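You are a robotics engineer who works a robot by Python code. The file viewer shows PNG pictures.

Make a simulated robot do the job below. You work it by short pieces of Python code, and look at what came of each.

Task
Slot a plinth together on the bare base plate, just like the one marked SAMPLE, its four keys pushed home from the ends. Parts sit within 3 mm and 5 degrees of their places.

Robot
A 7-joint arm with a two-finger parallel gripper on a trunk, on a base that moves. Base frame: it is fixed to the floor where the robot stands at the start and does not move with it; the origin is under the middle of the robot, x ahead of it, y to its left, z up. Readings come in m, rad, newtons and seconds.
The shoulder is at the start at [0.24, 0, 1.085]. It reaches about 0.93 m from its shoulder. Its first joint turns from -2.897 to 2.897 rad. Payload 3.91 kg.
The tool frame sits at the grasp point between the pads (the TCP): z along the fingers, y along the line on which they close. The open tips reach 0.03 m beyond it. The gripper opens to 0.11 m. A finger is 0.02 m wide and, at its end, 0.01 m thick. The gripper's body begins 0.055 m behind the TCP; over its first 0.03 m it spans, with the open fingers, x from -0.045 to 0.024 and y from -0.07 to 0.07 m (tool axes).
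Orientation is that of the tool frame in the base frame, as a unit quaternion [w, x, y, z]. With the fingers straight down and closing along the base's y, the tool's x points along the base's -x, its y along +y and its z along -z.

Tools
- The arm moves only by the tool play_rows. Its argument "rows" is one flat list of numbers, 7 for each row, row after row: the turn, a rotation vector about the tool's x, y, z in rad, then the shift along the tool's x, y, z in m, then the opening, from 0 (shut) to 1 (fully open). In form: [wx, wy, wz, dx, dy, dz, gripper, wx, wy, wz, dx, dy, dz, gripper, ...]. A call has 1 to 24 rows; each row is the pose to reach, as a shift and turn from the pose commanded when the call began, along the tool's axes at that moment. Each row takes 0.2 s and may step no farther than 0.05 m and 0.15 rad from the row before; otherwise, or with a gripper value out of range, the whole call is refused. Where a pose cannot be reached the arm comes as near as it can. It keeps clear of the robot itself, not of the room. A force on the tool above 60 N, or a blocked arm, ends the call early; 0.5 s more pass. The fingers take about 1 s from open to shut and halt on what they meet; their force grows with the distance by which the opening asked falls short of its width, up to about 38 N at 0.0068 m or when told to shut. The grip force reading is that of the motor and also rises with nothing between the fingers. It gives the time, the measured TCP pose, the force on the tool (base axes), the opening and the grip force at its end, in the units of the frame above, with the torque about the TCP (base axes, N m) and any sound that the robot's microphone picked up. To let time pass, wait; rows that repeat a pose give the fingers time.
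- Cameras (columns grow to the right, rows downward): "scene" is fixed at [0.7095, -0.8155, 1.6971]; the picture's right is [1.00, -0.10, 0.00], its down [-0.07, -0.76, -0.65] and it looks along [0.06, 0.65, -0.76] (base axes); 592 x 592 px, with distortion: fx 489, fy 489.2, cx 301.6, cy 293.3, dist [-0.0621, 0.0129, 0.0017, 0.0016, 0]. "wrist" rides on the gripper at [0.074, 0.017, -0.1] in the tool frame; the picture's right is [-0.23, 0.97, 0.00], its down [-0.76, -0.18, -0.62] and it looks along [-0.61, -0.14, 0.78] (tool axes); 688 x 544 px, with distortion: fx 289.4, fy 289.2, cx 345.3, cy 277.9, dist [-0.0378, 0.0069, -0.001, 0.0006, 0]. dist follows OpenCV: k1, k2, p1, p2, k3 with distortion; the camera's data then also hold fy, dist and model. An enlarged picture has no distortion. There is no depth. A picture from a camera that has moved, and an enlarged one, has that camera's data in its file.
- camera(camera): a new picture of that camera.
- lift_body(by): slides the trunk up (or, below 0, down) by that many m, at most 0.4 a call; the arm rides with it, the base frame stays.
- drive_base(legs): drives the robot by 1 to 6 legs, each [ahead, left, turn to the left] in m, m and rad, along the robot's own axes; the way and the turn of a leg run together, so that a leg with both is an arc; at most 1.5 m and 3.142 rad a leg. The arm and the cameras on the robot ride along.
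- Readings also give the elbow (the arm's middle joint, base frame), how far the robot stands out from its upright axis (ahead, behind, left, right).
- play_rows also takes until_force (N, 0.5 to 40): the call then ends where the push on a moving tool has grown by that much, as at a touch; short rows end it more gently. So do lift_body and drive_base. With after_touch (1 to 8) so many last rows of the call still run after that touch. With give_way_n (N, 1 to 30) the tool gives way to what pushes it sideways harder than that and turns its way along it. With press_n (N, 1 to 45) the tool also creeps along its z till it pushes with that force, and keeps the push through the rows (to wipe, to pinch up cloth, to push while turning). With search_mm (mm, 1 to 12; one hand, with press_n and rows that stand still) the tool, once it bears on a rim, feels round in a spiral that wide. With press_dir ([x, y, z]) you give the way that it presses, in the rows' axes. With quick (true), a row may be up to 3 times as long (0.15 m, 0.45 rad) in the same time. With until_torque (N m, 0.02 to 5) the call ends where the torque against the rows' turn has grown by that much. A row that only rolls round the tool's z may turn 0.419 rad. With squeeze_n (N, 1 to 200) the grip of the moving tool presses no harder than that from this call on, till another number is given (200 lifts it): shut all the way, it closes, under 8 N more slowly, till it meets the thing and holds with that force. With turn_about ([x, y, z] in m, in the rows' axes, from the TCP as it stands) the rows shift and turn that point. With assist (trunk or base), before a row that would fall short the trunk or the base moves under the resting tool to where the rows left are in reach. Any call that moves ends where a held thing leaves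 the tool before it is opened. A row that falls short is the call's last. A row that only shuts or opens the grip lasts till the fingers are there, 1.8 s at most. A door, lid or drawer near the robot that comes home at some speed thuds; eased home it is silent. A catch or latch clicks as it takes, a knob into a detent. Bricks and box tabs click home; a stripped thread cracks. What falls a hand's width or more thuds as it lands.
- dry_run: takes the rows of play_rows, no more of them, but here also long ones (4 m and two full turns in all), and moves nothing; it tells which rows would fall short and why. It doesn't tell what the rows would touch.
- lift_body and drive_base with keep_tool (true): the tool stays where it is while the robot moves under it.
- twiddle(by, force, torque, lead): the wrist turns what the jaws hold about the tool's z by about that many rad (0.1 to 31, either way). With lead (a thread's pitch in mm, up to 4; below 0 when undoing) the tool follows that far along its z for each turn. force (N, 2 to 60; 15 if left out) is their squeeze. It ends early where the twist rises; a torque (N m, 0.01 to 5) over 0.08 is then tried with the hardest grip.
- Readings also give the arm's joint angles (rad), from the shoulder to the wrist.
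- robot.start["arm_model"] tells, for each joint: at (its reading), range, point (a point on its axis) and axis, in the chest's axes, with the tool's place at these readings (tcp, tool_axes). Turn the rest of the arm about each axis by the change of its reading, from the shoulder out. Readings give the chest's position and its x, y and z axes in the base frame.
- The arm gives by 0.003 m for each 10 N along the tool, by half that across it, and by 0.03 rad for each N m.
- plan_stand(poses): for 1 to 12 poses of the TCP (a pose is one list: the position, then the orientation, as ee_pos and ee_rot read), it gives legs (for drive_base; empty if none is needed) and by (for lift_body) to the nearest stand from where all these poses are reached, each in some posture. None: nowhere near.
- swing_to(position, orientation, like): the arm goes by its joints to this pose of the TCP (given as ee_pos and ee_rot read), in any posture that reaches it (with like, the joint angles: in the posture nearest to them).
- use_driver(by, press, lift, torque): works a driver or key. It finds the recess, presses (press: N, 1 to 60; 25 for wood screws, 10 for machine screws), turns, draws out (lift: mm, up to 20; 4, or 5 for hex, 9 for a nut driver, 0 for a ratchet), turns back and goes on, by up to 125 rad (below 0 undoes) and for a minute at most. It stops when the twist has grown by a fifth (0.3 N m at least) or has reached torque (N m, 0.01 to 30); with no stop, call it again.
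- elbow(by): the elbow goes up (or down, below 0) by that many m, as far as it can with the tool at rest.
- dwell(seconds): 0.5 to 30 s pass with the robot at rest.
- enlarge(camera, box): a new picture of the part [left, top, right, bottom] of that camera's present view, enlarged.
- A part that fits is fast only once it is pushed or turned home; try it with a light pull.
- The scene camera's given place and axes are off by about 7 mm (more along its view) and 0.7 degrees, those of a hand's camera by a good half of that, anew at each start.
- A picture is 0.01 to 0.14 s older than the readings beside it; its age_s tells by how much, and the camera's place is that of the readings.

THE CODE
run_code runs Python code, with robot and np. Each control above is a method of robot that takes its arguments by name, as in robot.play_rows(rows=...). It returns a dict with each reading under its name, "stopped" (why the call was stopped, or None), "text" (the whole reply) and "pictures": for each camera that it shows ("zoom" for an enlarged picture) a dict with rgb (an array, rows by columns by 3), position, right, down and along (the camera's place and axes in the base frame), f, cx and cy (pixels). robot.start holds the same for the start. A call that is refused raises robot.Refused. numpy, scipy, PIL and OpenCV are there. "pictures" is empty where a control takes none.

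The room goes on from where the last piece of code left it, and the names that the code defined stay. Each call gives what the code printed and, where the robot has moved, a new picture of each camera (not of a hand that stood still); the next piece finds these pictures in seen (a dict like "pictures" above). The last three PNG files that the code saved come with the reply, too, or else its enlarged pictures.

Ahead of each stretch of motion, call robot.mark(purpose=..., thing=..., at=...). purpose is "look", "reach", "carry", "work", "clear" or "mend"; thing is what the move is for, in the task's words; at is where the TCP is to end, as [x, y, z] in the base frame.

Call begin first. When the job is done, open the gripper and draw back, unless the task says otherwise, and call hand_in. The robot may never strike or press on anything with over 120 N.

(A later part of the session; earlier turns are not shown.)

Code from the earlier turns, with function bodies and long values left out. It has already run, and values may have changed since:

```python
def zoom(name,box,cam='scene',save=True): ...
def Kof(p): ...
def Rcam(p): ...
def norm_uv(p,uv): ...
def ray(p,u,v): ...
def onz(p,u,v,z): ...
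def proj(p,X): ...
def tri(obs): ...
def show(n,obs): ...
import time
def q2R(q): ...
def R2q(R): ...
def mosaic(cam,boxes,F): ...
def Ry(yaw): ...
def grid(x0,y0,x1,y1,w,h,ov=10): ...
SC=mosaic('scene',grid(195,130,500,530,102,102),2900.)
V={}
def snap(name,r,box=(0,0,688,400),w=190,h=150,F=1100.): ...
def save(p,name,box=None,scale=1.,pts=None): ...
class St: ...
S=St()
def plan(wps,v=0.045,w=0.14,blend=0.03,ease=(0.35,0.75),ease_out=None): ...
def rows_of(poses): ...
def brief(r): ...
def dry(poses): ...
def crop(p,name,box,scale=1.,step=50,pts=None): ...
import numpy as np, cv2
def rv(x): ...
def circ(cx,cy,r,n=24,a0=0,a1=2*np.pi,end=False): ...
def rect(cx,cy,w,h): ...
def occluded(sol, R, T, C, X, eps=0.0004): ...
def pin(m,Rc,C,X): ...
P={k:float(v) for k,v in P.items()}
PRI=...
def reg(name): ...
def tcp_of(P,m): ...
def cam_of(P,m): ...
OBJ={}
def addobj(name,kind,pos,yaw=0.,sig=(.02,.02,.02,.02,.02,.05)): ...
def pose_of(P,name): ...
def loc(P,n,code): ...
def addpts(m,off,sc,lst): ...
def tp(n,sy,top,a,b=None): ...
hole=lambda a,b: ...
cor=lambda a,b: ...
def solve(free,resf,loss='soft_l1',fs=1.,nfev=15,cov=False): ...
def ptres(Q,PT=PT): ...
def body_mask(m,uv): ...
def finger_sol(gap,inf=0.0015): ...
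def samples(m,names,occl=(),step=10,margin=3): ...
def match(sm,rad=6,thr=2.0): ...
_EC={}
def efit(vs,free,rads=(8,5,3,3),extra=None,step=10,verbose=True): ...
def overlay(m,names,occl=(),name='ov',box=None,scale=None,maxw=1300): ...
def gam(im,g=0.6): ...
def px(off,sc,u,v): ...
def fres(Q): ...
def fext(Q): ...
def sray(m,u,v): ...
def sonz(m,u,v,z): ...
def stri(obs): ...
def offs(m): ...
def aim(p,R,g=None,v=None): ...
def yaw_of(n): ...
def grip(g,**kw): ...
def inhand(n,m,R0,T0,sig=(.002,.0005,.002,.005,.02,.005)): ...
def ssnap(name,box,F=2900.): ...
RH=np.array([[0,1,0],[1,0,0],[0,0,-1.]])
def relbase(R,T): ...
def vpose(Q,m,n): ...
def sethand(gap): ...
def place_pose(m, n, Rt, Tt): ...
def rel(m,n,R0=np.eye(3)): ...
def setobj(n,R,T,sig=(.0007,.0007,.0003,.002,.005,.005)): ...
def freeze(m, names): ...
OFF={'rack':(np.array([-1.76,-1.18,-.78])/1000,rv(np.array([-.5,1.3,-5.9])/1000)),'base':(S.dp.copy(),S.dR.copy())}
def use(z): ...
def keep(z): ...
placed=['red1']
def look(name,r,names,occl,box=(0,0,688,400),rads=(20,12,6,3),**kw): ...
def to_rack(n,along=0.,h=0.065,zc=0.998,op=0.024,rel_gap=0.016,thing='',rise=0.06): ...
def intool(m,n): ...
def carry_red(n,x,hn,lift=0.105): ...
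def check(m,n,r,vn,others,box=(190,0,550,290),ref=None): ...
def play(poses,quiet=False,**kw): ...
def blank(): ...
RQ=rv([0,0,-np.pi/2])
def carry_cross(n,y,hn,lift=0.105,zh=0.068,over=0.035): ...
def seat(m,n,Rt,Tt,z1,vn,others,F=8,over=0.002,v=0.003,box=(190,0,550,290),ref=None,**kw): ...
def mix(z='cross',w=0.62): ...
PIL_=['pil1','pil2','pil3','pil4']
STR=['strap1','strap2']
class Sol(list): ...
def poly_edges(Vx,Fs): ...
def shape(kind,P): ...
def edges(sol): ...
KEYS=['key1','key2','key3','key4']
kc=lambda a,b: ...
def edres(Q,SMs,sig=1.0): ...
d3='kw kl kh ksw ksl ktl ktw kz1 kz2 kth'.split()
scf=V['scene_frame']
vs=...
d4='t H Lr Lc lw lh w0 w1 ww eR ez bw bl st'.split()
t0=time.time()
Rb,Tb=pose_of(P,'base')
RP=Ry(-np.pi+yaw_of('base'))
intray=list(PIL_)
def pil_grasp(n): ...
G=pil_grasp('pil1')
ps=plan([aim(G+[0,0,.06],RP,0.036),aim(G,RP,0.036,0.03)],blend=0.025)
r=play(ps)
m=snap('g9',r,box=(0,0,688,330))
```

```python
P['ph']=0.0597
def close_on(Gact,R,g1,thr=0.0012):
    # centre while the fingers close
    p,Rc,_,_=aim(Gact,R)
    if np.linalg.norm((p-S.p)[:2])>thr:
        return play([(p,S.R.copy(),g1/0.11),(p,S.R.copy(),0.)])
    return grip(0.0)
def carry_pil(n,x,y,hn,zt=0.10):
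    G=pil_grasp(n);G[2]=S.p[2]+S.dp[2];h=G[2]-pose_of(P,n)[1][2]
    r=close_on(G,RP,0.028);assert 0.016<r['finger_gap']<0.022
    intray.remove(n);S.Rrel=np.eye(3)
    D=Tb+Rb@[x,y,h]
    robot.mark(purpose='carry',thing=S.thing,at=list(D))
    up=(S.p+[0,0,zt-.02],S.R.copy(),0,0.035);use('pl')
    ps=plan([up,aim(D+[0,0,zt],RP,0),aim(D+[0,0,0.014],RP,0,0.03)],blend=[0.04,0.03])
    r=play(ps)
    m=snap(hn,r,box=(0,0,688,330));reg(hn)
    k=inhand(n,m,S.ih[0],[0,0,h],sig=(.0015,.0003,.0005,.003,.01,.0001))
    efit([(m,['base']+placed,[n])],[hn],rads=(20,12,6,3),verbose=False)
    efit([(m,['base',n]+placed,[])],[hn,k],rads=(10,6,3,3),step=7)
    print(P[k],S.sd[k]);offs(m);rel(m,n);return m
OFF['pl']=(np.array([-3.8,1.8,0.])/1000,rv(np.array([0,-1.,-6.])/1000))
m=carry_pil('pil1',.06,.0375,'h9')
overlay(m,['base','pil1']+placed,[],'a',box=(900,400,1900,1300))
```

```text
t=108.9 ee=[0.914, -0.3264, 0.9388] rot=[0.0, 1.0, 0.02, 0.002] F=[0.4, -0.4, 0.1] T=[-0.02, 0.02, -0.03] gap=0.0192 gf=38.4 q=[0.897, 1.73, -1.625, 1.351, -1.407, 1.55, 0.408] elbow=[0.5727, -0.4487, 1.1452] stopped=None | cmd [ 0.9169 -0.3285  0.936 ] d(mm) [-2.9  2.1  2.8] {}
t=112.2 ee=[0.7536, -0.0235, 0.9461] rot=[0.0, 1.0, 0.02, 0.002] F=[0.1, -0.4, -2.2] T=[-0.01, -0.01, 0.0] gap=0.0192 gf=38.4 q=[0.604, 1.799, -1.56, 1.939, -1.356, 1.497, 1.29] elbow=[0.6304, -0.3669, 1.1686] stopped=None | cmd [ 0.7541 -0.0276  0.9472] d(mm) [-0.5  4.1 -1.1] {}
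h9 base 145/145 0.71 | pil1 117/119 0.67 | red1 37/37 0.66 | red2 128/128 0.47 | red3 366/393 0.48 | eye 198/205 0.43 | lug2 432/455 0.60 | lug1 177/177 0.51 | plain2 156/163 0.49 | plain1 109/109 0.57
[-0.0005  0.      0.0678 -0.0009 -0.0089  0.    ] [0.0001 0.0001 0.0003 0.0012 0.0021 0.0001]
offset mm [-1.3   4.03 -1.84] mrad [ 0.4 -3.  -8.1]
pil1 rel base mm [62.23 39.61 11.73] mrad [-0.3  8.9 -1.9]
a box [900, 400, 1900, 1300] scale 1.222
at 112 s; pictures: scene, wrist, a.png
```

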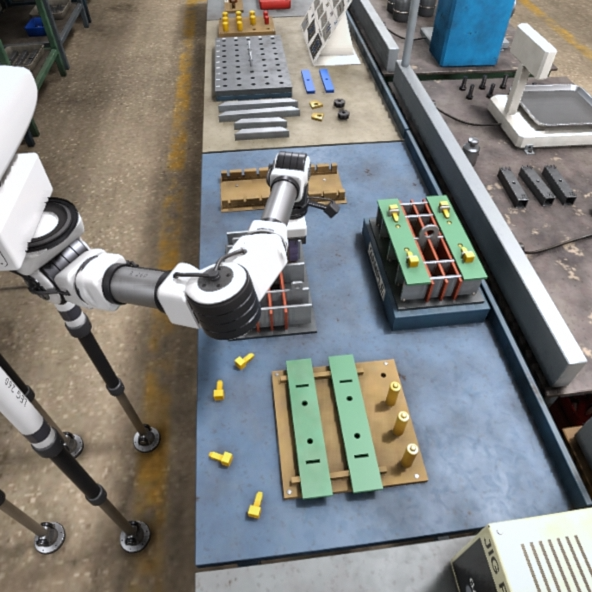

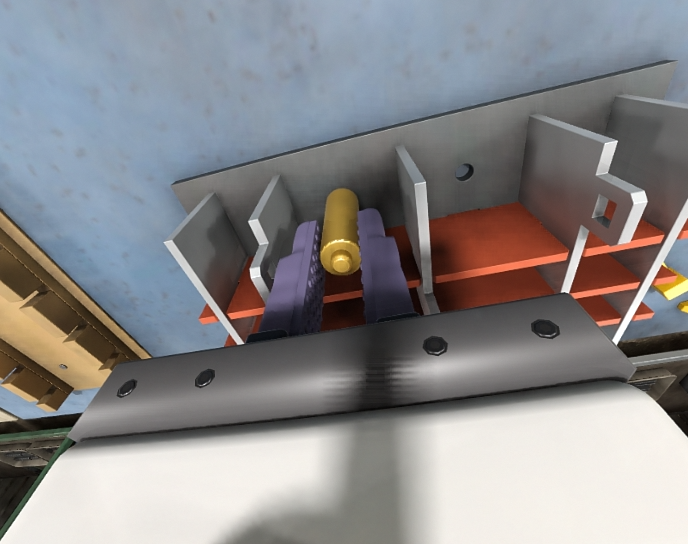

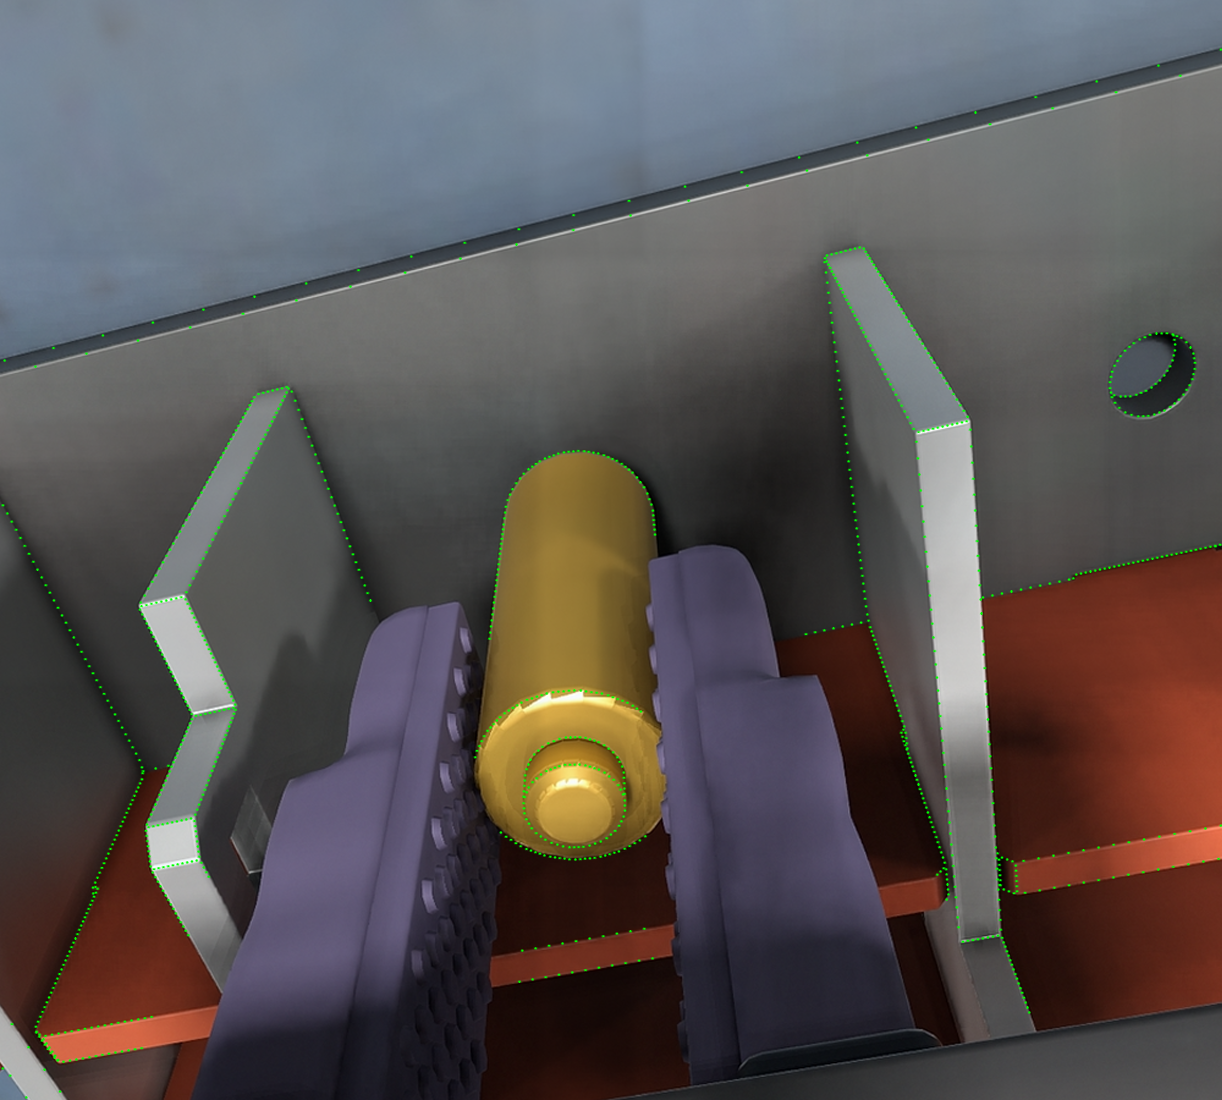

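```python
k='pil1@h9';PRI[k]=(np.r_[0,0,.068,0.001,0,0],np.array([.0015,.0003,.002,.002,.003,.0001]))
efit([(m,['base','pil1']+placed,[])],['h9',k],rads=(4,3,3),step=6)
print(P[k],S.sd[k]);offs(m);rel(m,'pil1');blank()
```

```text
h9 base 161/161 0.66 | pil1 138/139 0.56 | red1 44/44 0.63 | red2 141/141 0.47 | red3 398/432 0.47 | eye 214/221 0.46 | lug2 484/512 0.60 | lug1 205/205 0.50 | plain2 171/178 0.48 | plain1 110/110 0.60
[-0.0009 -0.0002  0.069   0.0002 -0.0012  0.    ] [0.0001 0.0001 0.0003 0.0011 0.0018 0.0001]
offset mm [-1.29  4.03 -1.84] mrad [ 0.3 -3.1 -8.2]
pil1 rel base mm [61.88 39.8  10.53] mrad [ 0.8  1.2 -2. ]
at 112 s; pictures: a.png
```

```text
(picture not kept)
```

```python
S.dp=np.array([-1.55,3.75,-1.2])/1000
def seat_pil(m,n,x,y,vn):
    R,T=vpose(P,m,n);Rt,pt=tcp_of(P,m);p1=pt+(Tb+Rb@[x,y,0]-T)
    z1=min(0.0085,T[2]-Tb[2]-.001)
    ps=plan([(p1+[0,0,z1]-S.dp,None,None,0.003),(p1+[0,0,-.002]-S.dp,None,None,0.003)],blend=0,ease=(),ease_out=(0.6,))
    r=play(ps,until_force=7)
    return check(m,n,r,vn,placed,(100,50,640,330),['base']+placed)
m=seat_pil(m,'pil1',.06,.0375,'i9')
overlay(m,['base','pil1']+placed,[],'a',scale=.6)
```

```text
t=113.6 ee=[0.7513, -0.0262, 0.9362] rot=[0.0, 1.0, 0.02, 0.002] F=[-0.6, 0.5, 1.3] T=[-0.01, 0.03, -0.03] gap=0.0192 gf=37.9 q=[0.611, 1.787, -1.578, 1.953, -1.375, 1.484, 1.293] elbow=[0.6322, -0.3639, 1.1664] stopped=None | cmd [ 0.7525 -0.0297  0.934 ] d(mm) [-1.2  3.5  2.2] {}
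i9 base 116/116 0.64 | red1 2/2 0.58 | red2 35/35 0.50 | red3 215/229 0.61 | eye 153/157 0.34 | lug2 284/296 0.72 | lug1 154/155 0.64 | plain2 121/127 0.60 | plain1 28/28 0.67 | pil1 75/75 0.53
pil1 rel base mm [60.13 37.35 -0.32] mrad [ 1.3  1.4 -1. ]
in hand [-0.001  -0.0002  0.0692  0.0011 -0.002   0.    ]
a box [162, 48, 2144, 1112] scale 0.6
at 114 s; pictures: scene, wrist, a.png
```

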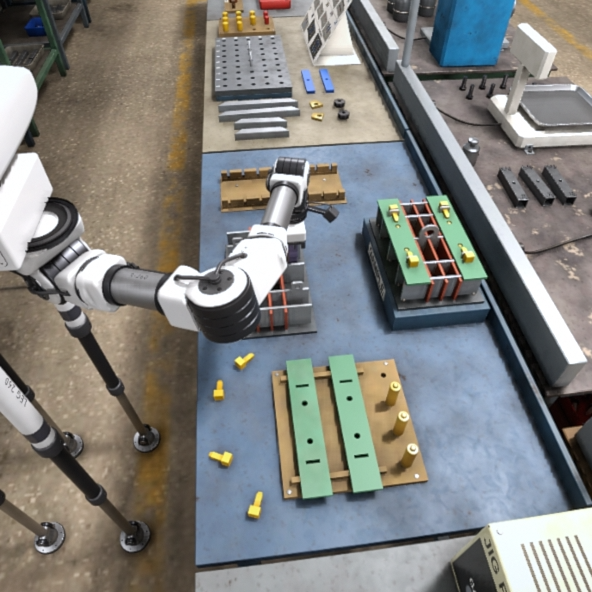

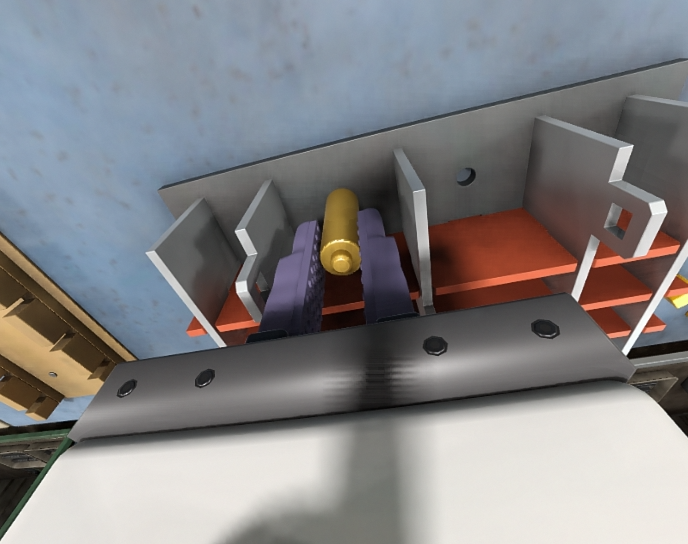

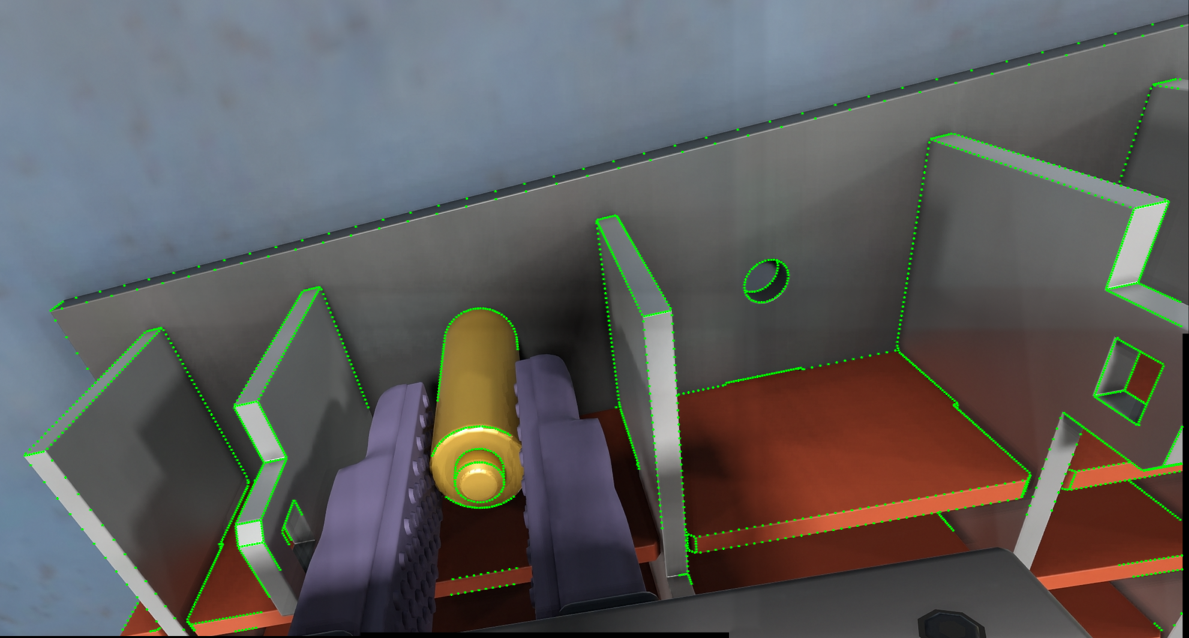

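```python
def put_pil(m,n):
    R,T=vpose(P,m,n);setobj(n,Rb,np.r_[T[:2],Tb[2]],sig=(.0005,.0005,.0002,.001,.001,.0001));placed.append(n)
def to_pil(n,thing,gn,rise=0.065):
    cur=S.p.copy()
    robot.mark(purpose='clear',thing=S.thing,at=list(cur+[0,0,rise]))
    grip(0.028)
    G=pil_grasp(n);use('tray');S.thing=thing
    robot.mark(purpose='reach',thing=thing,at=list(G))
    ps=plan([(cur+[0,0,rise],None,0.028,0.035),aim(G+[0,0,.06],RP,0.036),aim(G,RP,0.036,0.03)],blend=[0.025,0.025])
    r=play(ps)
    m=snap(gn,r,box=(160,80,688,330));reg(gn)
    efit([(m,intray+STR,[])],[gn],rads=(20,12,6,3),step=6);offs(m)
    S.ih=intool(m,n);return m
put_pil(m,'pil1')
OFF['tray']=(np.array([-4.0,2.0,0.2])/1000,rv(np.array([0,-2.,-6.5])/1000))
OFF['pl']=(np.array([-1.9,3.4,-.5])/1000,rv(np.array([0,-2.,-7.])/1000))
m=to_pil('pil2','second brass pillar','g10');blank()
```

```text
t=114.4 ee=[0.7513, -0.0259, 0.9343] rot=[-0.001, 1.0, 0.02, 0.002] F=[0.5, -0.4, 0.1] T=[0.0, -0.01, 0.01] gap=0.0281 gf=0.1 q=[0.611, 1.785, -1.58, 1.953, -1.377, 1.482, 1.293] elbow=[0.6297, -0.3668, 1.1624] stopped=None | cmd [ 0.7525 -0.0297  0.934 ] d(mm) [-1.2  3.8  0.3] {'mean force': [0.11, -0.28, 1.15]}
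t=117.7 ee=[0.9145, -0.3852, 0.9379] rot=[-0.002, 1.0, 0.021, 0.001] F=[-0.3, 0.1, 0.2] T=[-0.02, 0.0, -0.03] gap=0.0362 gf=0.1 q=[0.944, 1.686, -1.581, 1.26, -1.454, 1.592, 0.274] elbow=[0.563, -0.4609, 1.1323] stopped=None | cmd [ 0.9188 -0.3887  0.9359] d(mm) [-4.3  3.5  2. ] {}
g10 pil2 203/212 0.75 | pil3 244/246 0.56 | pil4 255/269 0.68 | strap2 218/219 0.24
offset mm [-3.87  4.14  1.63] mrad [ 4.7 -6.6 -5.5]
pil2 in tool mm [-0.55  2.45 69.42] mrad [   -0.     -7.  -1569.1]
at 118 s; pictures: scene, wrist, a.png
```

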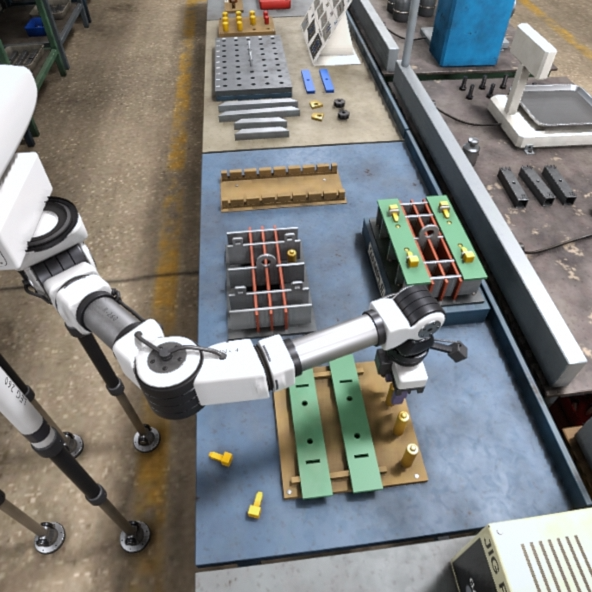

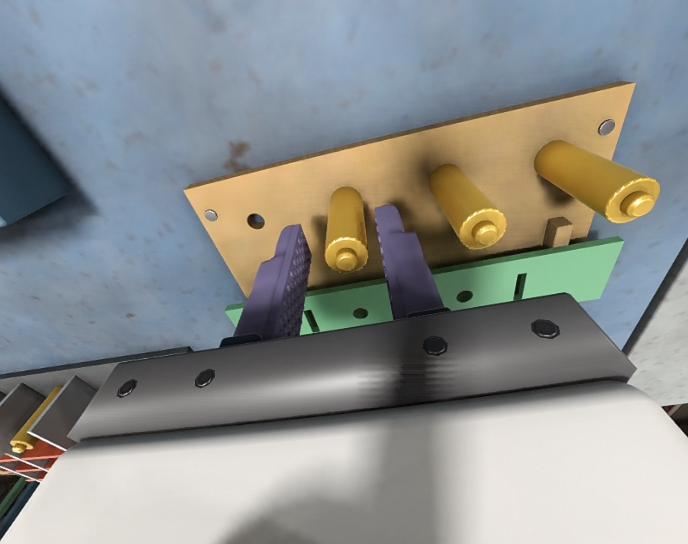

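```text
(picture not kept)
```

```python
def carry_pil(n,x,y,hn,zt=0.10,z0=None,z='pl'):
    G=pil_grasp(n);G[2]=S.p[2]+S.dp[2];h=G[2]-pose_of(P,n)[1][2]
    r=close_on(G,RP,0.028);assert 0.016<r['finger_gap']<0.022
    intray.remove(n);S.Rrel=np.eye(3)
    D=Tb+Rb@[x,y,h]
    robot.mark(purpose='carry',thing=S.thing,at=list(D))
    up=(S.p+[0,0,z0 or zt-.01],S.R.copy(),0,0.035);use(z)
    ps=plan([up,aim(D+[0,0,zt],RP,0),aim(D+[0,0,0.014],RP,0,0.03)],blend=[0.04,0.03])
    r=play(ps)
    m=snap(hn,r,box=(0,0,688,330));reg(hn)
    k=inhand(n,m,RHP0,[0,0,h],sig=(.0015,.0003,.002,.002,.004,.0001))
    efit([(m,['base']+placed,[n])],[hn],rads=(20,12,6,3),verbose=False)
    efit([(m,['base',n]+placed,[])],[hn,k],rads=(10,6,3,3),step=7)
    print(P[k],S.sd[k]);offs(m);rel(m,n);return m
RHP0=RP.T@Rb
mix('tray',.7)
m=carry_pil('pil2',.06,-.0375,'h10',zt=0.103)
overlay(m,['base','pil2']+placed,[],'a',box=(900,400,1900,1300),scale=.8)
```

```text
t=118.4 ee=[0.9141, -0.3877, 0.9387] rot=[-0.002, 1.0, 0.021, 0.001] F=[-0.2, -1.0, 0.0] T=[-0.02, -0.03, -0.03] gap=0.0191 gf=38.4 q=[0.948, 1.686, -1.583, 1.258, -1.454, 1.59, 0.269] elbow=[0.5615, -0.4619, 1.1301] stopped=None | cmd [ 0.9187 -0.3902  0.9359] d(mm) [-4.6  2.5  2.8] {}
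t=121.8 ee=[0.753, -0.0998, 0.9493] rot=[-0.001, 1.0, 0.02, -0.001] F=[0.2, 0.1, -1.1] T=[0.0, 0.01, -0.03] gap=0.0191 gf=37.6 q=[0.808, 1.806, -1.539, 2.012, -1.342, 1.497, 1.157] elbow=[0.5936, -0.4253, 1.1746] stopped=None | cmd [ 0.7552 -0.1042  0.9493] d(mm) [-2.2  4.4 -0. ] {}
h10 base 105/111 0.51 | pil2 117/119 0.56 | red2 98/100 0.30 | red3 371/376 0.62 | eye 126/126 0.31 | lug2 287/316 0.40 | lug1 340/357 0.63 | plain2 124/124 0.64 | plain1 156/173 0.86 | pil1 143/163 0.91
[-0.0001 -0.0001  0.0692 -0.     -0.0029  0.    ] [0.0002 0.0001 0.0003 0.0012 0.002  0.0001]
offset mm [-2.06  3.87 -1.31] mrad [ 0.6  0.2 -5.9]
pil2 rel base mm [ 59.59 -36.88  13.04] mrad [0.7 5.  1.1]
a box [900, 400, 1900, 1300] scale 0.8
at 122 s; pictures: scene, wrist, a.png
```

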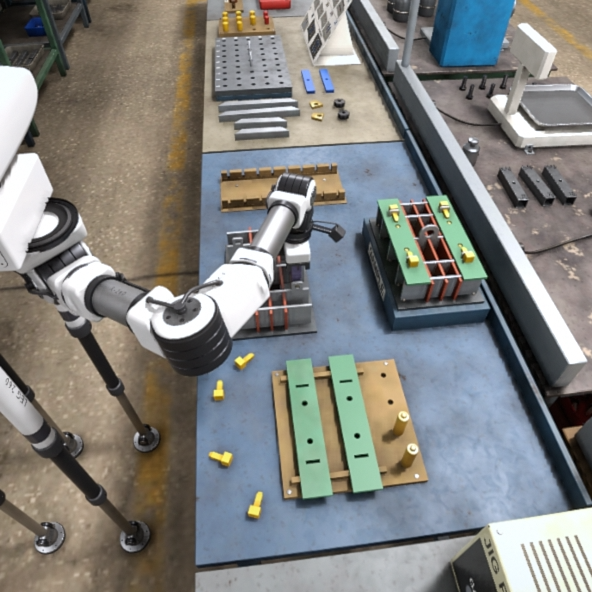

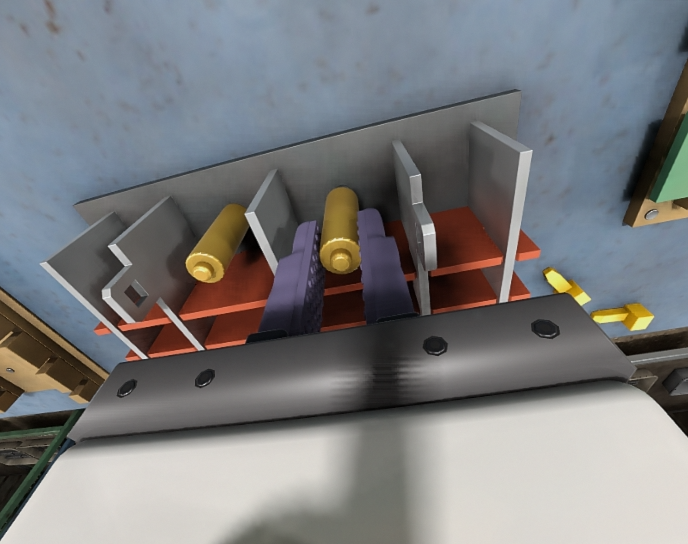

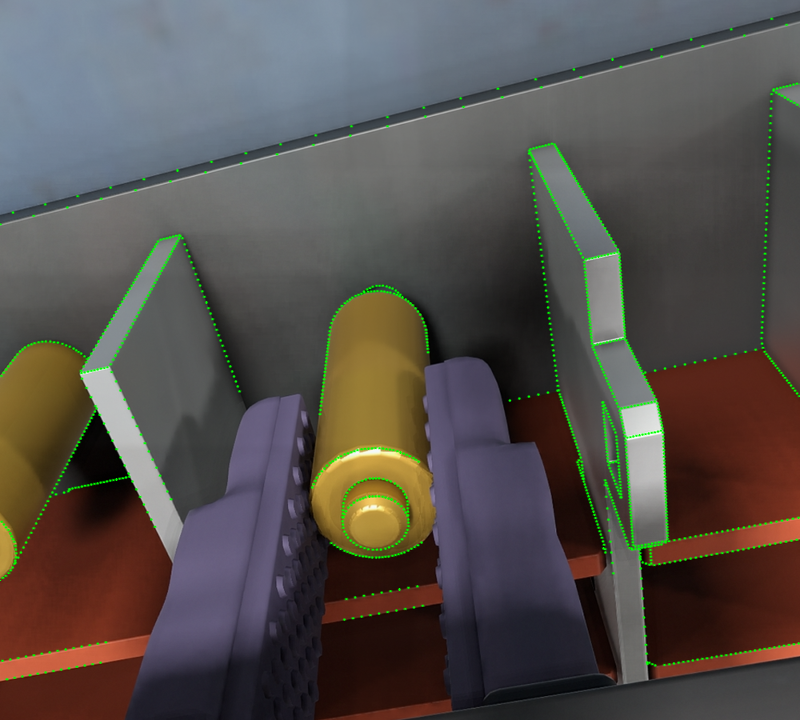

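```python
OFF['pl']=(np.array([-1.8,3.7,-1.0])/1000,rv(np.array([0.3,-1.5,-7.])/1000))
mix('pl',.65)
m=seat_pil(m,'pil2',.06,-.0375,'i10');blank()
```

```text
t=123.3 ee=[0.7546, -0.1019, 0.9356] rot=[-0.001, 1.0, 0.02, 0.0] F=[0.6, -0.2, -0.2] T=[0.03, -0.04, 0.04] gap=0.0191 gf=37.8 q=[0.808, 1.792, -1.566, 2.019, -1.367, 1.48, 1.161] elbow=[0.5909, -0.423, 1.167] stopped=None | cmd [ 0.7556 -0.1047  0.9342] d(mm) [-1.   2.8  1.4] {}
i10 base 83/86 0.52 | red2 11/11 0.59 | red3 201/201 0.59 | eye 105/105 0.30 | lug2 212/236 0.37 | lug1 177/181 0.75 | plain2 10/11 1.05 | plain1 120/137 0.79 | pil1 104/110 0.95 | pil2 73/77 0.62
pil2 rel base mm [ 59.77 -37.63  -0.22] mrad [2.5 5.7 0.9]
in hand [-0.0002 -0.0002  0.0692  0.0011 -0.004   0.    ]
at 123 s; pictures: scene, wrist, a.png
```

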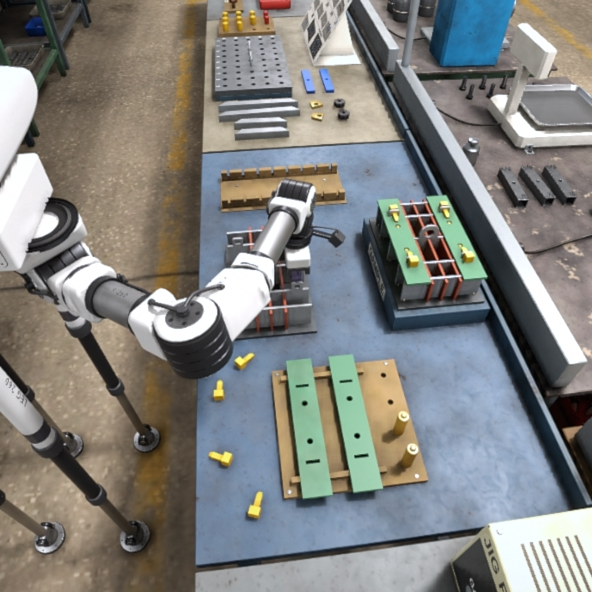

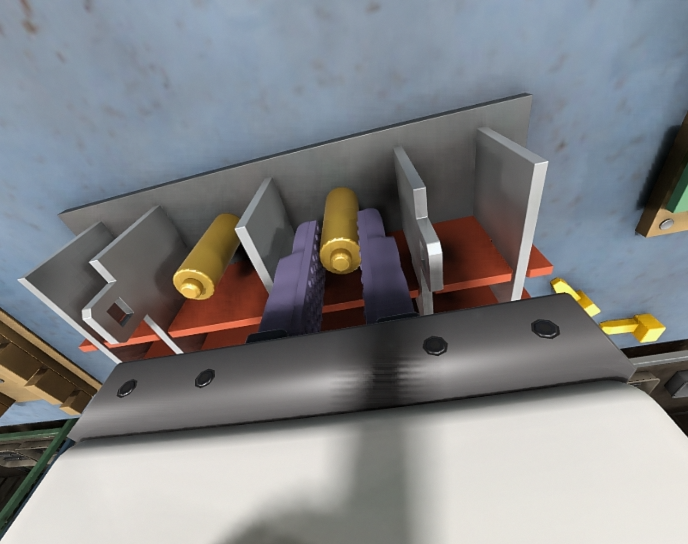

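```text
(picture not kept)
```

```python
put_pil(m,'pil2')
OFF['tray']=(np.array([-4.2,3.0,0.8])/1000,rv(np.array([1.5,-4.,-6.])/1000))
m=to_pil('pil3','third brass pillar','g11',rise=0.072);blank()
```

```text
t=124.1 ee=[0.7545, -0.101, 0.9351] rot=[-0.001, 1.0, 0.02, -0.001] F=[0.1, 0.0, -0.2] T=[0.05, 0.02, -0.02] gap=0.0278 gf=0.0 q=[0.808, 1.791, -1.567, 2.019, -1.368, 1.478, 1.161] elbow=[0.5905, -0.4251, 1.1656] stopped=None | cmd [ 0.7556 -0.1047  0.9342] d(mm) [-1.1  3.7  0.9] {'mean force': [-0.02, -0.06, 0.39]}
t=127.5 ee=[0.9147, -0.4482, 0.937] rot=[0.001, 1.0, 0.021, 0.0] F=[0.2, 0.5, -0.5] T=[-0.01, 0.01, 0.0] gap=0.0361 gf=0.0 q=[0.97, 1.695, -1.606, 1.129, -1.445, 1.592, 0.113] elbow=[0.5541, -0.4691, 1.1331] stopped=None | cmd [ 0.9214 -0.4497  0.9354] d(mm) [-6.7  1.5  1.6] {}
g11 pil3 201/216 0.47 | pil4 249/252 1.01 | strap2 103/103 0.24
offset mm [-6.33  1.09  0.9 ] mrad [-0.3 -7.  -4.4]
pil3 in tool mm [ 2.01 -1.95 68.1 ] mrad [    4.4    -0.5 -1568.5]
at 128 s; pictures: scene, wrist, a.png
```

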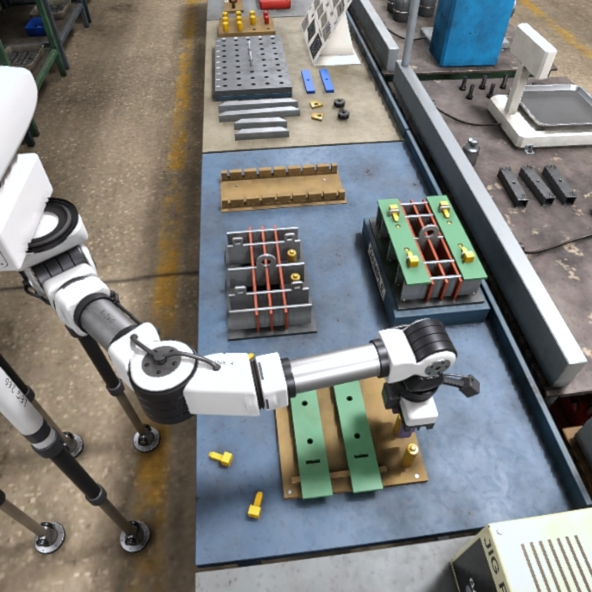

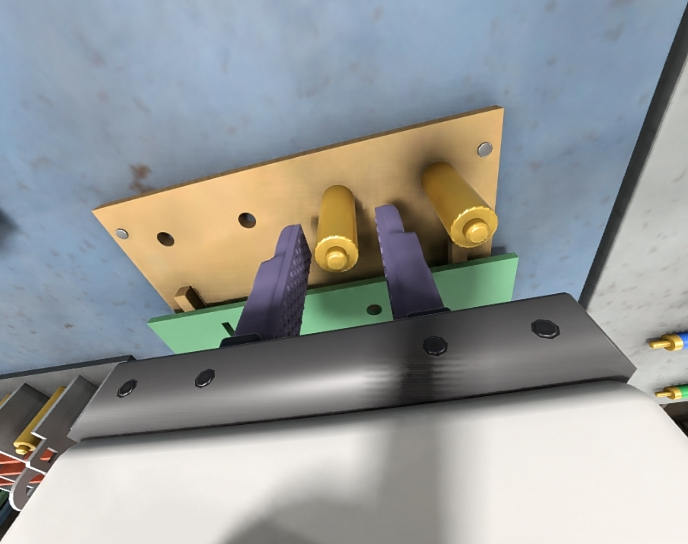

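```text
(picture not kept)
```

```python
mix('tray',.75)
OFF['pl']=(np.array([-1.6,4.0,-1.0])/1000,rv(np.array([0.3,-1.,-7.])/1000))
m=carry_pil('pil3',-.06,.0375,'h11',zt=0.116)
overlay(m,['base','pil3']+placed,[],'a',box=(900,400,1900,1300),scale=.8)
```

```text
t=128.2 ee=[0.9171, -0.4459, 0.9369] rot=[0.001, 1.0, 0.021, 0.0] F=[-0.1, 0.2, 0.4] T=[-0.01, -0.05, -0.01] gap=0.0191 gf=38.3 q=[0.963, 1.695, -1.606, 1.121, -1.447, 1.592, 0.113] elbow=[0.5577, -0.4693, 1.1296] stopped=None | cmd [ 0.923  -0.4482  0.9354] d(mm) [-5.9  2.3  1.5] {}
t=132.4 ee=[0.6296, -0.0288, 0.9474] rot=[0.001, 1.0, 0.021, 0.0] F=[0.5, -0.4, -0.6] T=[-0.01, 0.01, -0.01] gap=0.0191 gf=37.6 q=[0.691, 1.834, -1.484, 2.316, -1.319, 1.457, 1.58] elbow=[0.6142, -0.3898, 1.1865] stopped=None | cmd [ 0.632  -0.0347  0.9489] d(mm) [-2.4  5.9 -1.5] {}
h11 base 122/166 0.36 | pil3 119/120 0.69 | red1 530/562 0.47 | red2 544/586 1.24 | red3 298/359 1.19 | eye 481/487 0.46 | lug2 414/453 0.70 | lug1 228/247 0.45 | plain2 216/236 0.61 | plain1 40/41 0.79
[-0.0004 -0.0003  0.0683  0.0019 -0.0014  0.    ] [0.0002 0.0001 0.0003 0.0011 0.002  0.0001]
offset mm [-2.06  5.95 -1.88] mrad [-1.1 -1.7 -5.6]
pil3 rel base mm [-60.74  39.68  12.9 ] mrad [0.4 0.8 1.4]
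a box [900, 400, 1900, 1300] scale 0.8
at 132 s; pictures: scene, wrist, a.png
```

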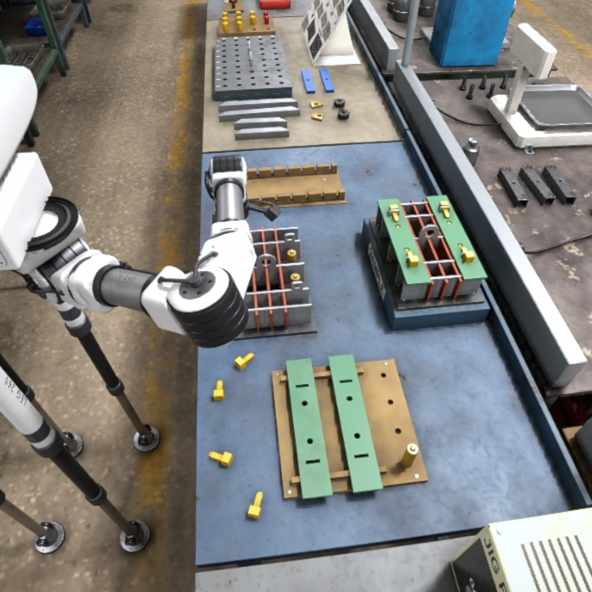

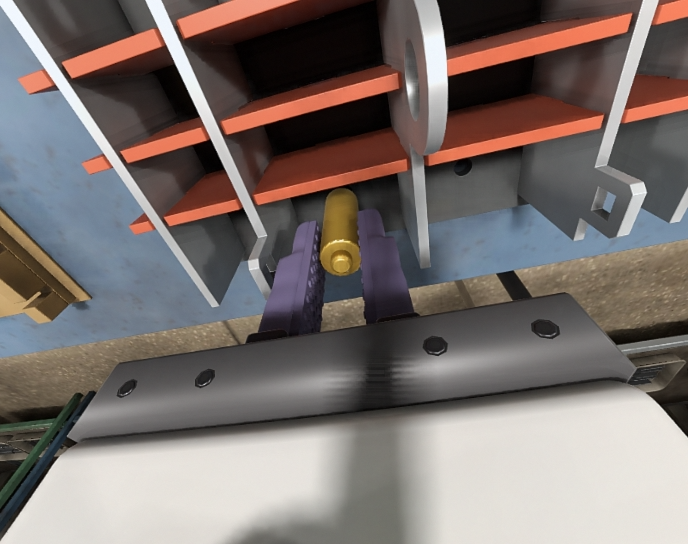

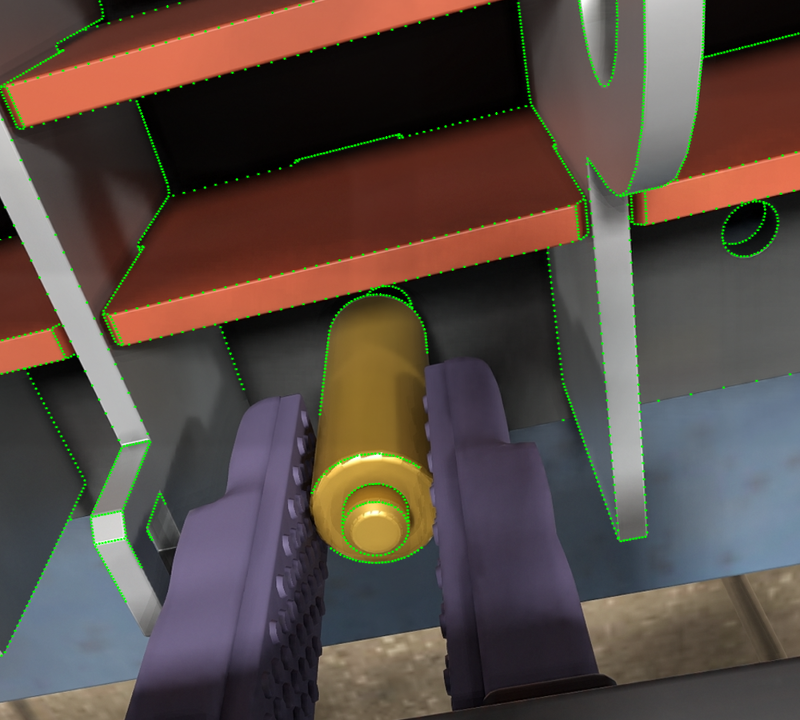

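```python
mix('pl',.62)
m=seat_pil(m,'pil3',-.06,.0375,'i11');blank()
```

```text
t=134.0 ee=[0.6319, -0.0304, 0.9342] rot=[0.001, 1.0, 0.021, 0.0] F=[0.6, 0.4, 3.6] T=[-0.04, -0.03, -0.02] gap=0.0191 gf=38.4 q=[0.691, 1.822, -1.52, 2.321, -1.353, 1.44, 1.58] elbow=[0.6141, -0.3889, 1.1779] stopped=None | cmd [ 0.6326 -0.0361  0.9337] d(mm) [-0.7  5.7  0.5] {}
i11 base 62/72 0.23 | red1 387/414 0.53 | red2 308/324 0.92 | red3 19/24 0.73 | eye 313/321 0.33 | lug2 212/228 0.76 | lug1 183/186 0.47 | plain2 150/158 0.37 | pil3 64/65 0.42
pil3 rel base mm [-59.13  37.58   0.32] mrad [-0.1 -1.1  2.2]
in hand [ 0.0001 -0.0002  0.0678  0.0023  0.0004  0.    ]
at 134 s; pictures: scene, wrist, a.png
```

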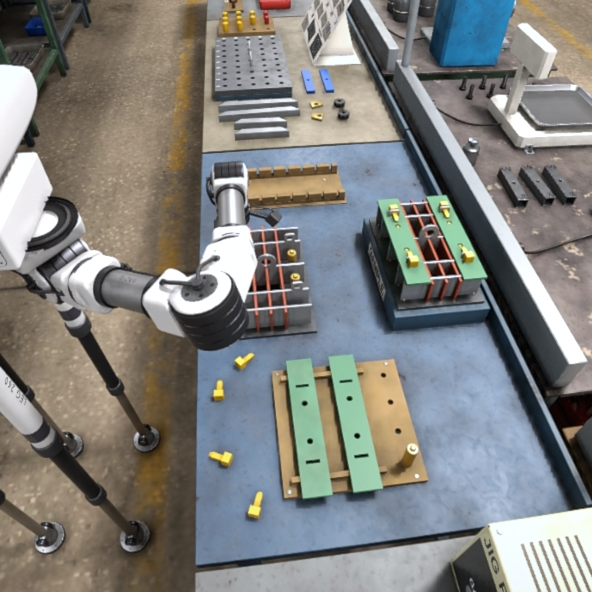

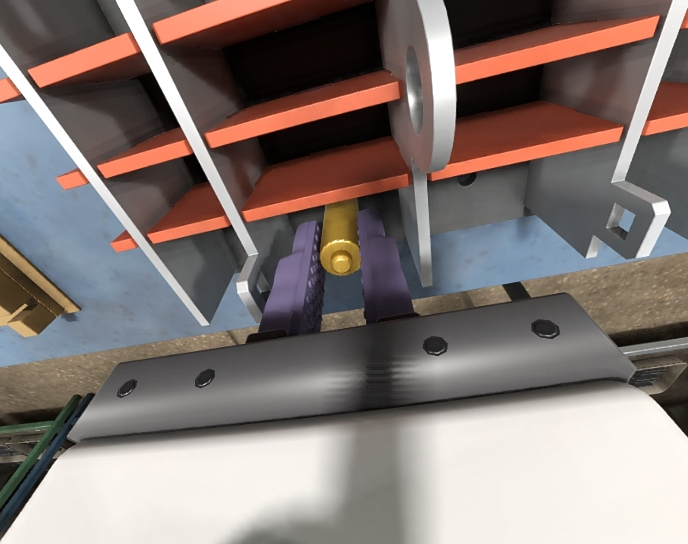

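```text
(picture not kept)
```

```python
setobj('pil3',Rb,Tb+Rb@[-.0597,.0376,0],sig=(.0005,.0005,.0002,.001,.001,.0001));placed.append('pil3')
OFF['tray']=(np.array([-5.8,2.0,0.8])/1000,rv(np.array([1.,-6.,-5.5])/1000))
m=to_pil('pil4','last brass pillar','g12',rise=0.088);blank()
```

```text
t=135.2 ee=[0.6319, -0.0304, 0.9342] rot=[0.001, 1.0, 0.021, 0.0] F=[-0.6, -0.2, -0.5] T=[0.01, 0.03, -0.01] gap=0.0281 gf=0.2 q=[0.691, 1.822, -1.518, 2.321, -1.353, 1.438, 1.58] elbow=[0.6141, -0.3889, 1.1779] stopped=None | cmd [ 0.6326 -0.0361  0.9337] d(mm) [-0.7  5.7  0.5] {'mean force': [-0.19, -0.22, -0.15]}
t=139.5 ee=[0.9222, -0.5046, 0.9374] rot=[0.0, 1.0, 0.021, 0.0] F=[-0.5, 1.0, -0.1] T=[0.01, 0.04, -0.01] gap=0.0361 gf=0.1 q=[0.942, 1.646, -1.546, 0.925, -1.522, 1.635, -0.058] elbow=[0.5648, -0.4635, 1.1163] stopped=None | cmd [ 0.9256 -0.5086  0.9353] d(mm) [-3.4  4.   2.1] {}
g12 pil4 204/214 0.74 | strap2 67/67 0.23
offset mm [-4.36  4.29 -0.53] mrad [ 3.  -6.5 -4. ]
pil4 in tool mm [-1.57  2.36 66.66] mrad [   -1.3    -1.9 -1568.6]
at 139 s; pictures: scene, wrist, a.png
```

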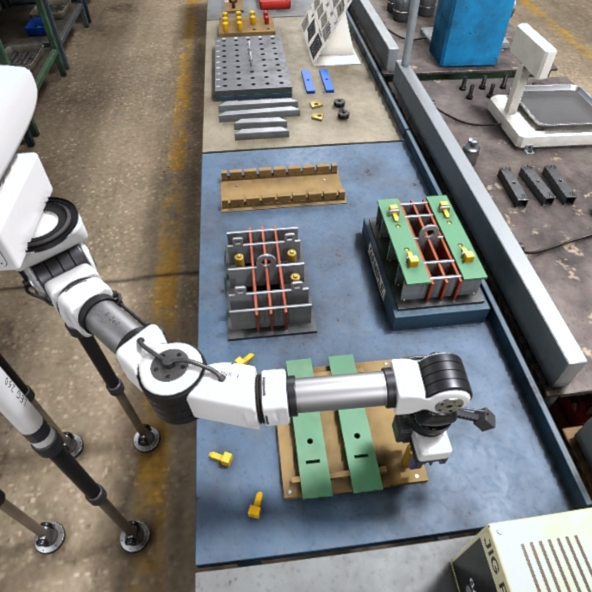

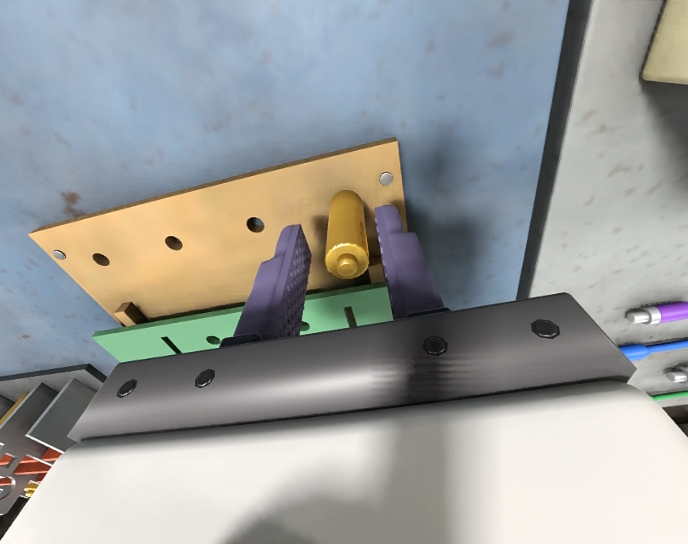

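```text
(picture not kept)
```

```python
mix('tray',.8)
OFF['pl']=(np.array([-1.9,4.6,-1.2])/1000,rv(np.array([0.,-1.,-6.])/1000))
m=carry_pil('pil4',-.06,-.0375,'h12',zt=0.106,z0=0.088)
overlay(m,['base','pil4']+placed,[],'a',box=(900,400,1900,1300),scale=.8)
```

```text
t=140.2 ee=[0.9206, -0.5064, 0.9358] rot=[0.0, 1.0, 0.021, 0.0] F=[-0.3, -0.8, 0.0] T=[-0.03, -0.02, 0.0] gap=0.0190 gf=38.2 q=[0.948, 1.646, -1.548, 0.925, -1.522, 1.635, -0.061] elbow=[0.5611, -0.4645, 1.117] stopped=None | cmd [ 0.9244 -0.5104  0.9353] d(mm) [-3.8  4.   0.5] {}
t=144.3 ee=[0.6335, -0.1052, 0.9472] rot=[0.0, 1.0, 0.021, 0.0] F=[-0.5, 0.0, -0.7] T=[-0.02, 0.0, -0.03] gap=0.0190 gf=37.9 q=[0.953, 1.834, -1.456, 2.395, -1.307, 1.452, 1.398] elbow=[0.5522, -0.4574, 1.1864] stopped=None | cmd [ 0.6353 -0.1102  0.9479] d(mm) [-1.8  5.  -0.7] {}
h12 base 73/89 1.05 | pil4 116/118 0.60 | red1 616/655 0.55 | red2 620/647 0.88 | red3 259/284 1.32 | eye 477/523 0.37 | lug2 317/352 0.40 | lug1 409/431 0.63 | plain2 57/59 0.46 | plain1 175/184 2.18 | pil1 25/31 2.07 | pil3 130/148 0.94
[ 0.0001 -0.0001  0.0665  0.     -0.001   0.    ] [0.0001 0.0001 0.0003 0.0011 0.002  0.0001]
offset mm [-2.12  5.03 -1.19] mrad [ 1.9  0.2 -4.1]
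pil4 rel base mm [-60.21 -36.81  14.49] mrad [2.  2.1 1.9]
a box [900, 400, 1900, 1300] scale 0.8
at 144 s; pictures: scene, wrist, a.png
```

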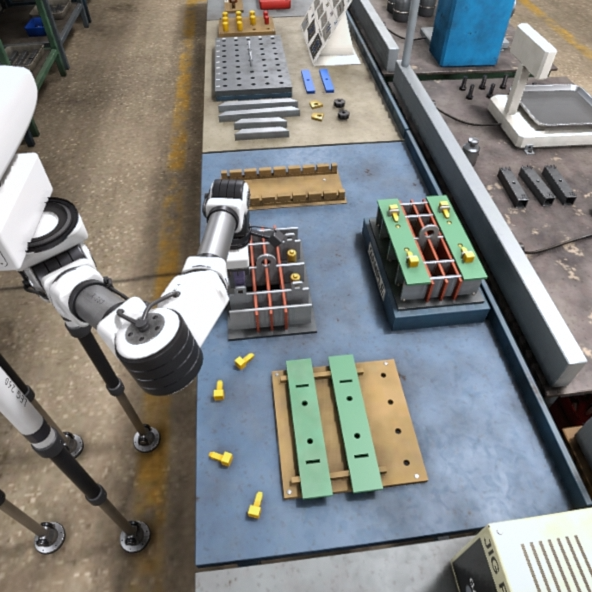

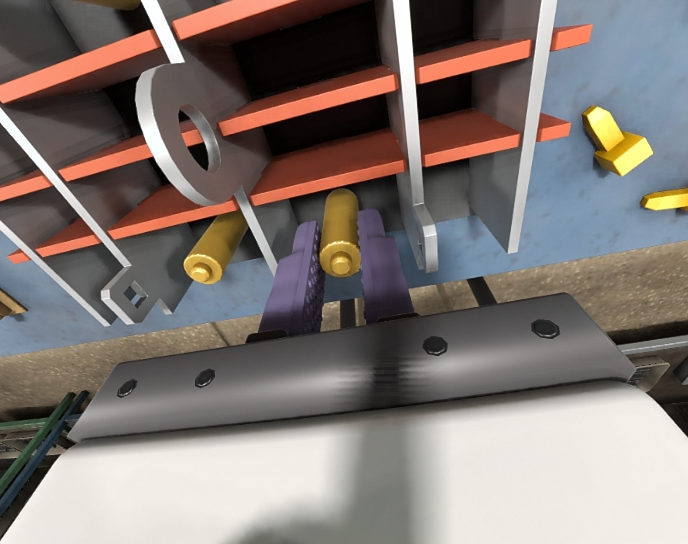

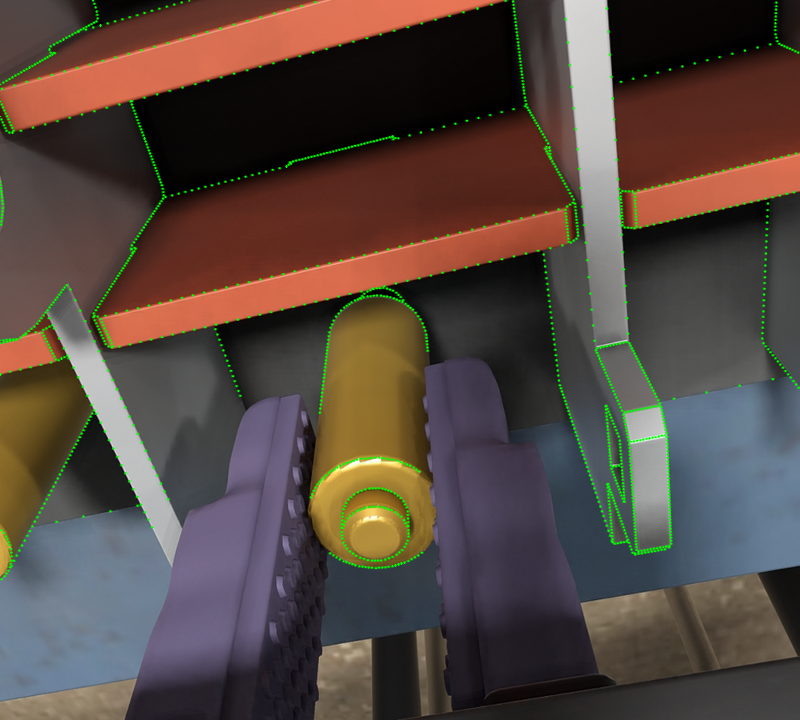

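```python
OFF['pl']=(np.array([-1.5,4.6,-1.2])/1000,OFF['pl'][1])
mix('pl',.6)
m=seat_pil(m,'pil4',-.06,-.0375,'i12');blank()
```

```text
t=145.7 ee=[0.6334, -0.1067, 0.9332] rot=[0.0, 1.0, 0.021, 0.0] F=[0.5, -1.2, 1.8] T=[-0.03, 0.02, 0.02] gap=0.0190 gf=38.4 q=[0.949, 1.82, -1.497, 2.403, -1.349, 1.433, 1.405] elbow=[0.5574, -0.4556, 1.1788] stopped=None | cmd [ 0.6353 -0.1107  0.9315] d(mm) [-1.9  4.   1.7] {}
i12 base 42/47 0.40 | red1 401/426 0.67 | red2 306/316 0.76 | red3 6/6 2.20 | eye 362/391 0.42 | lug2 227/246 0.41 | lug1 111/114 0.83 | plain2 4/4 0.68 | plain1 104/114 2.16 | pil3 95/99 0.79 | pil4 66/67 0.68
pil4 rel base mm [-59.5  -37.76   0.66] mrad [1.1 0.5 2.5]
in hand [ 0.0006 -0.      0.0659  0.0003  0.      0.    ]
at 146 s; pictures: scene, wrist, a.png
```

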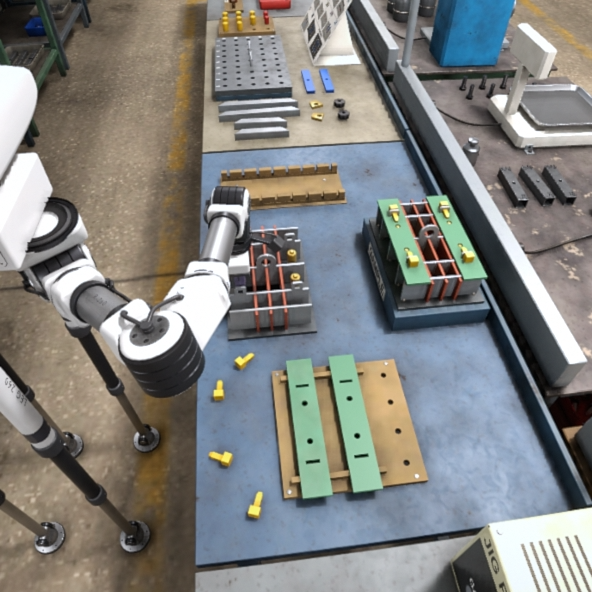

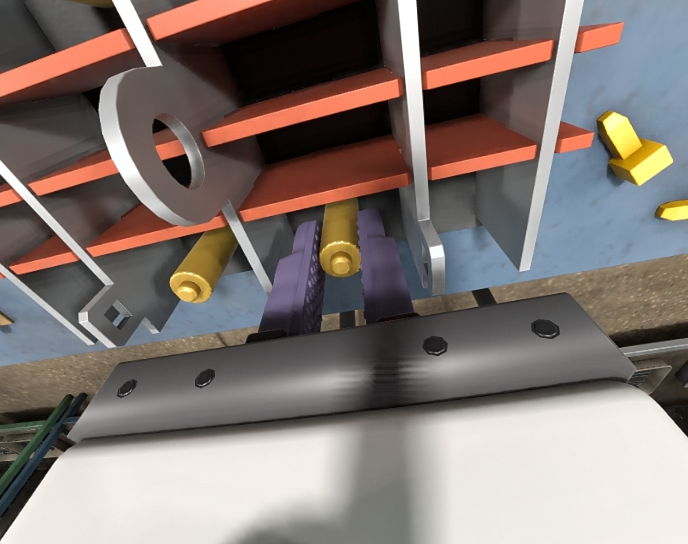

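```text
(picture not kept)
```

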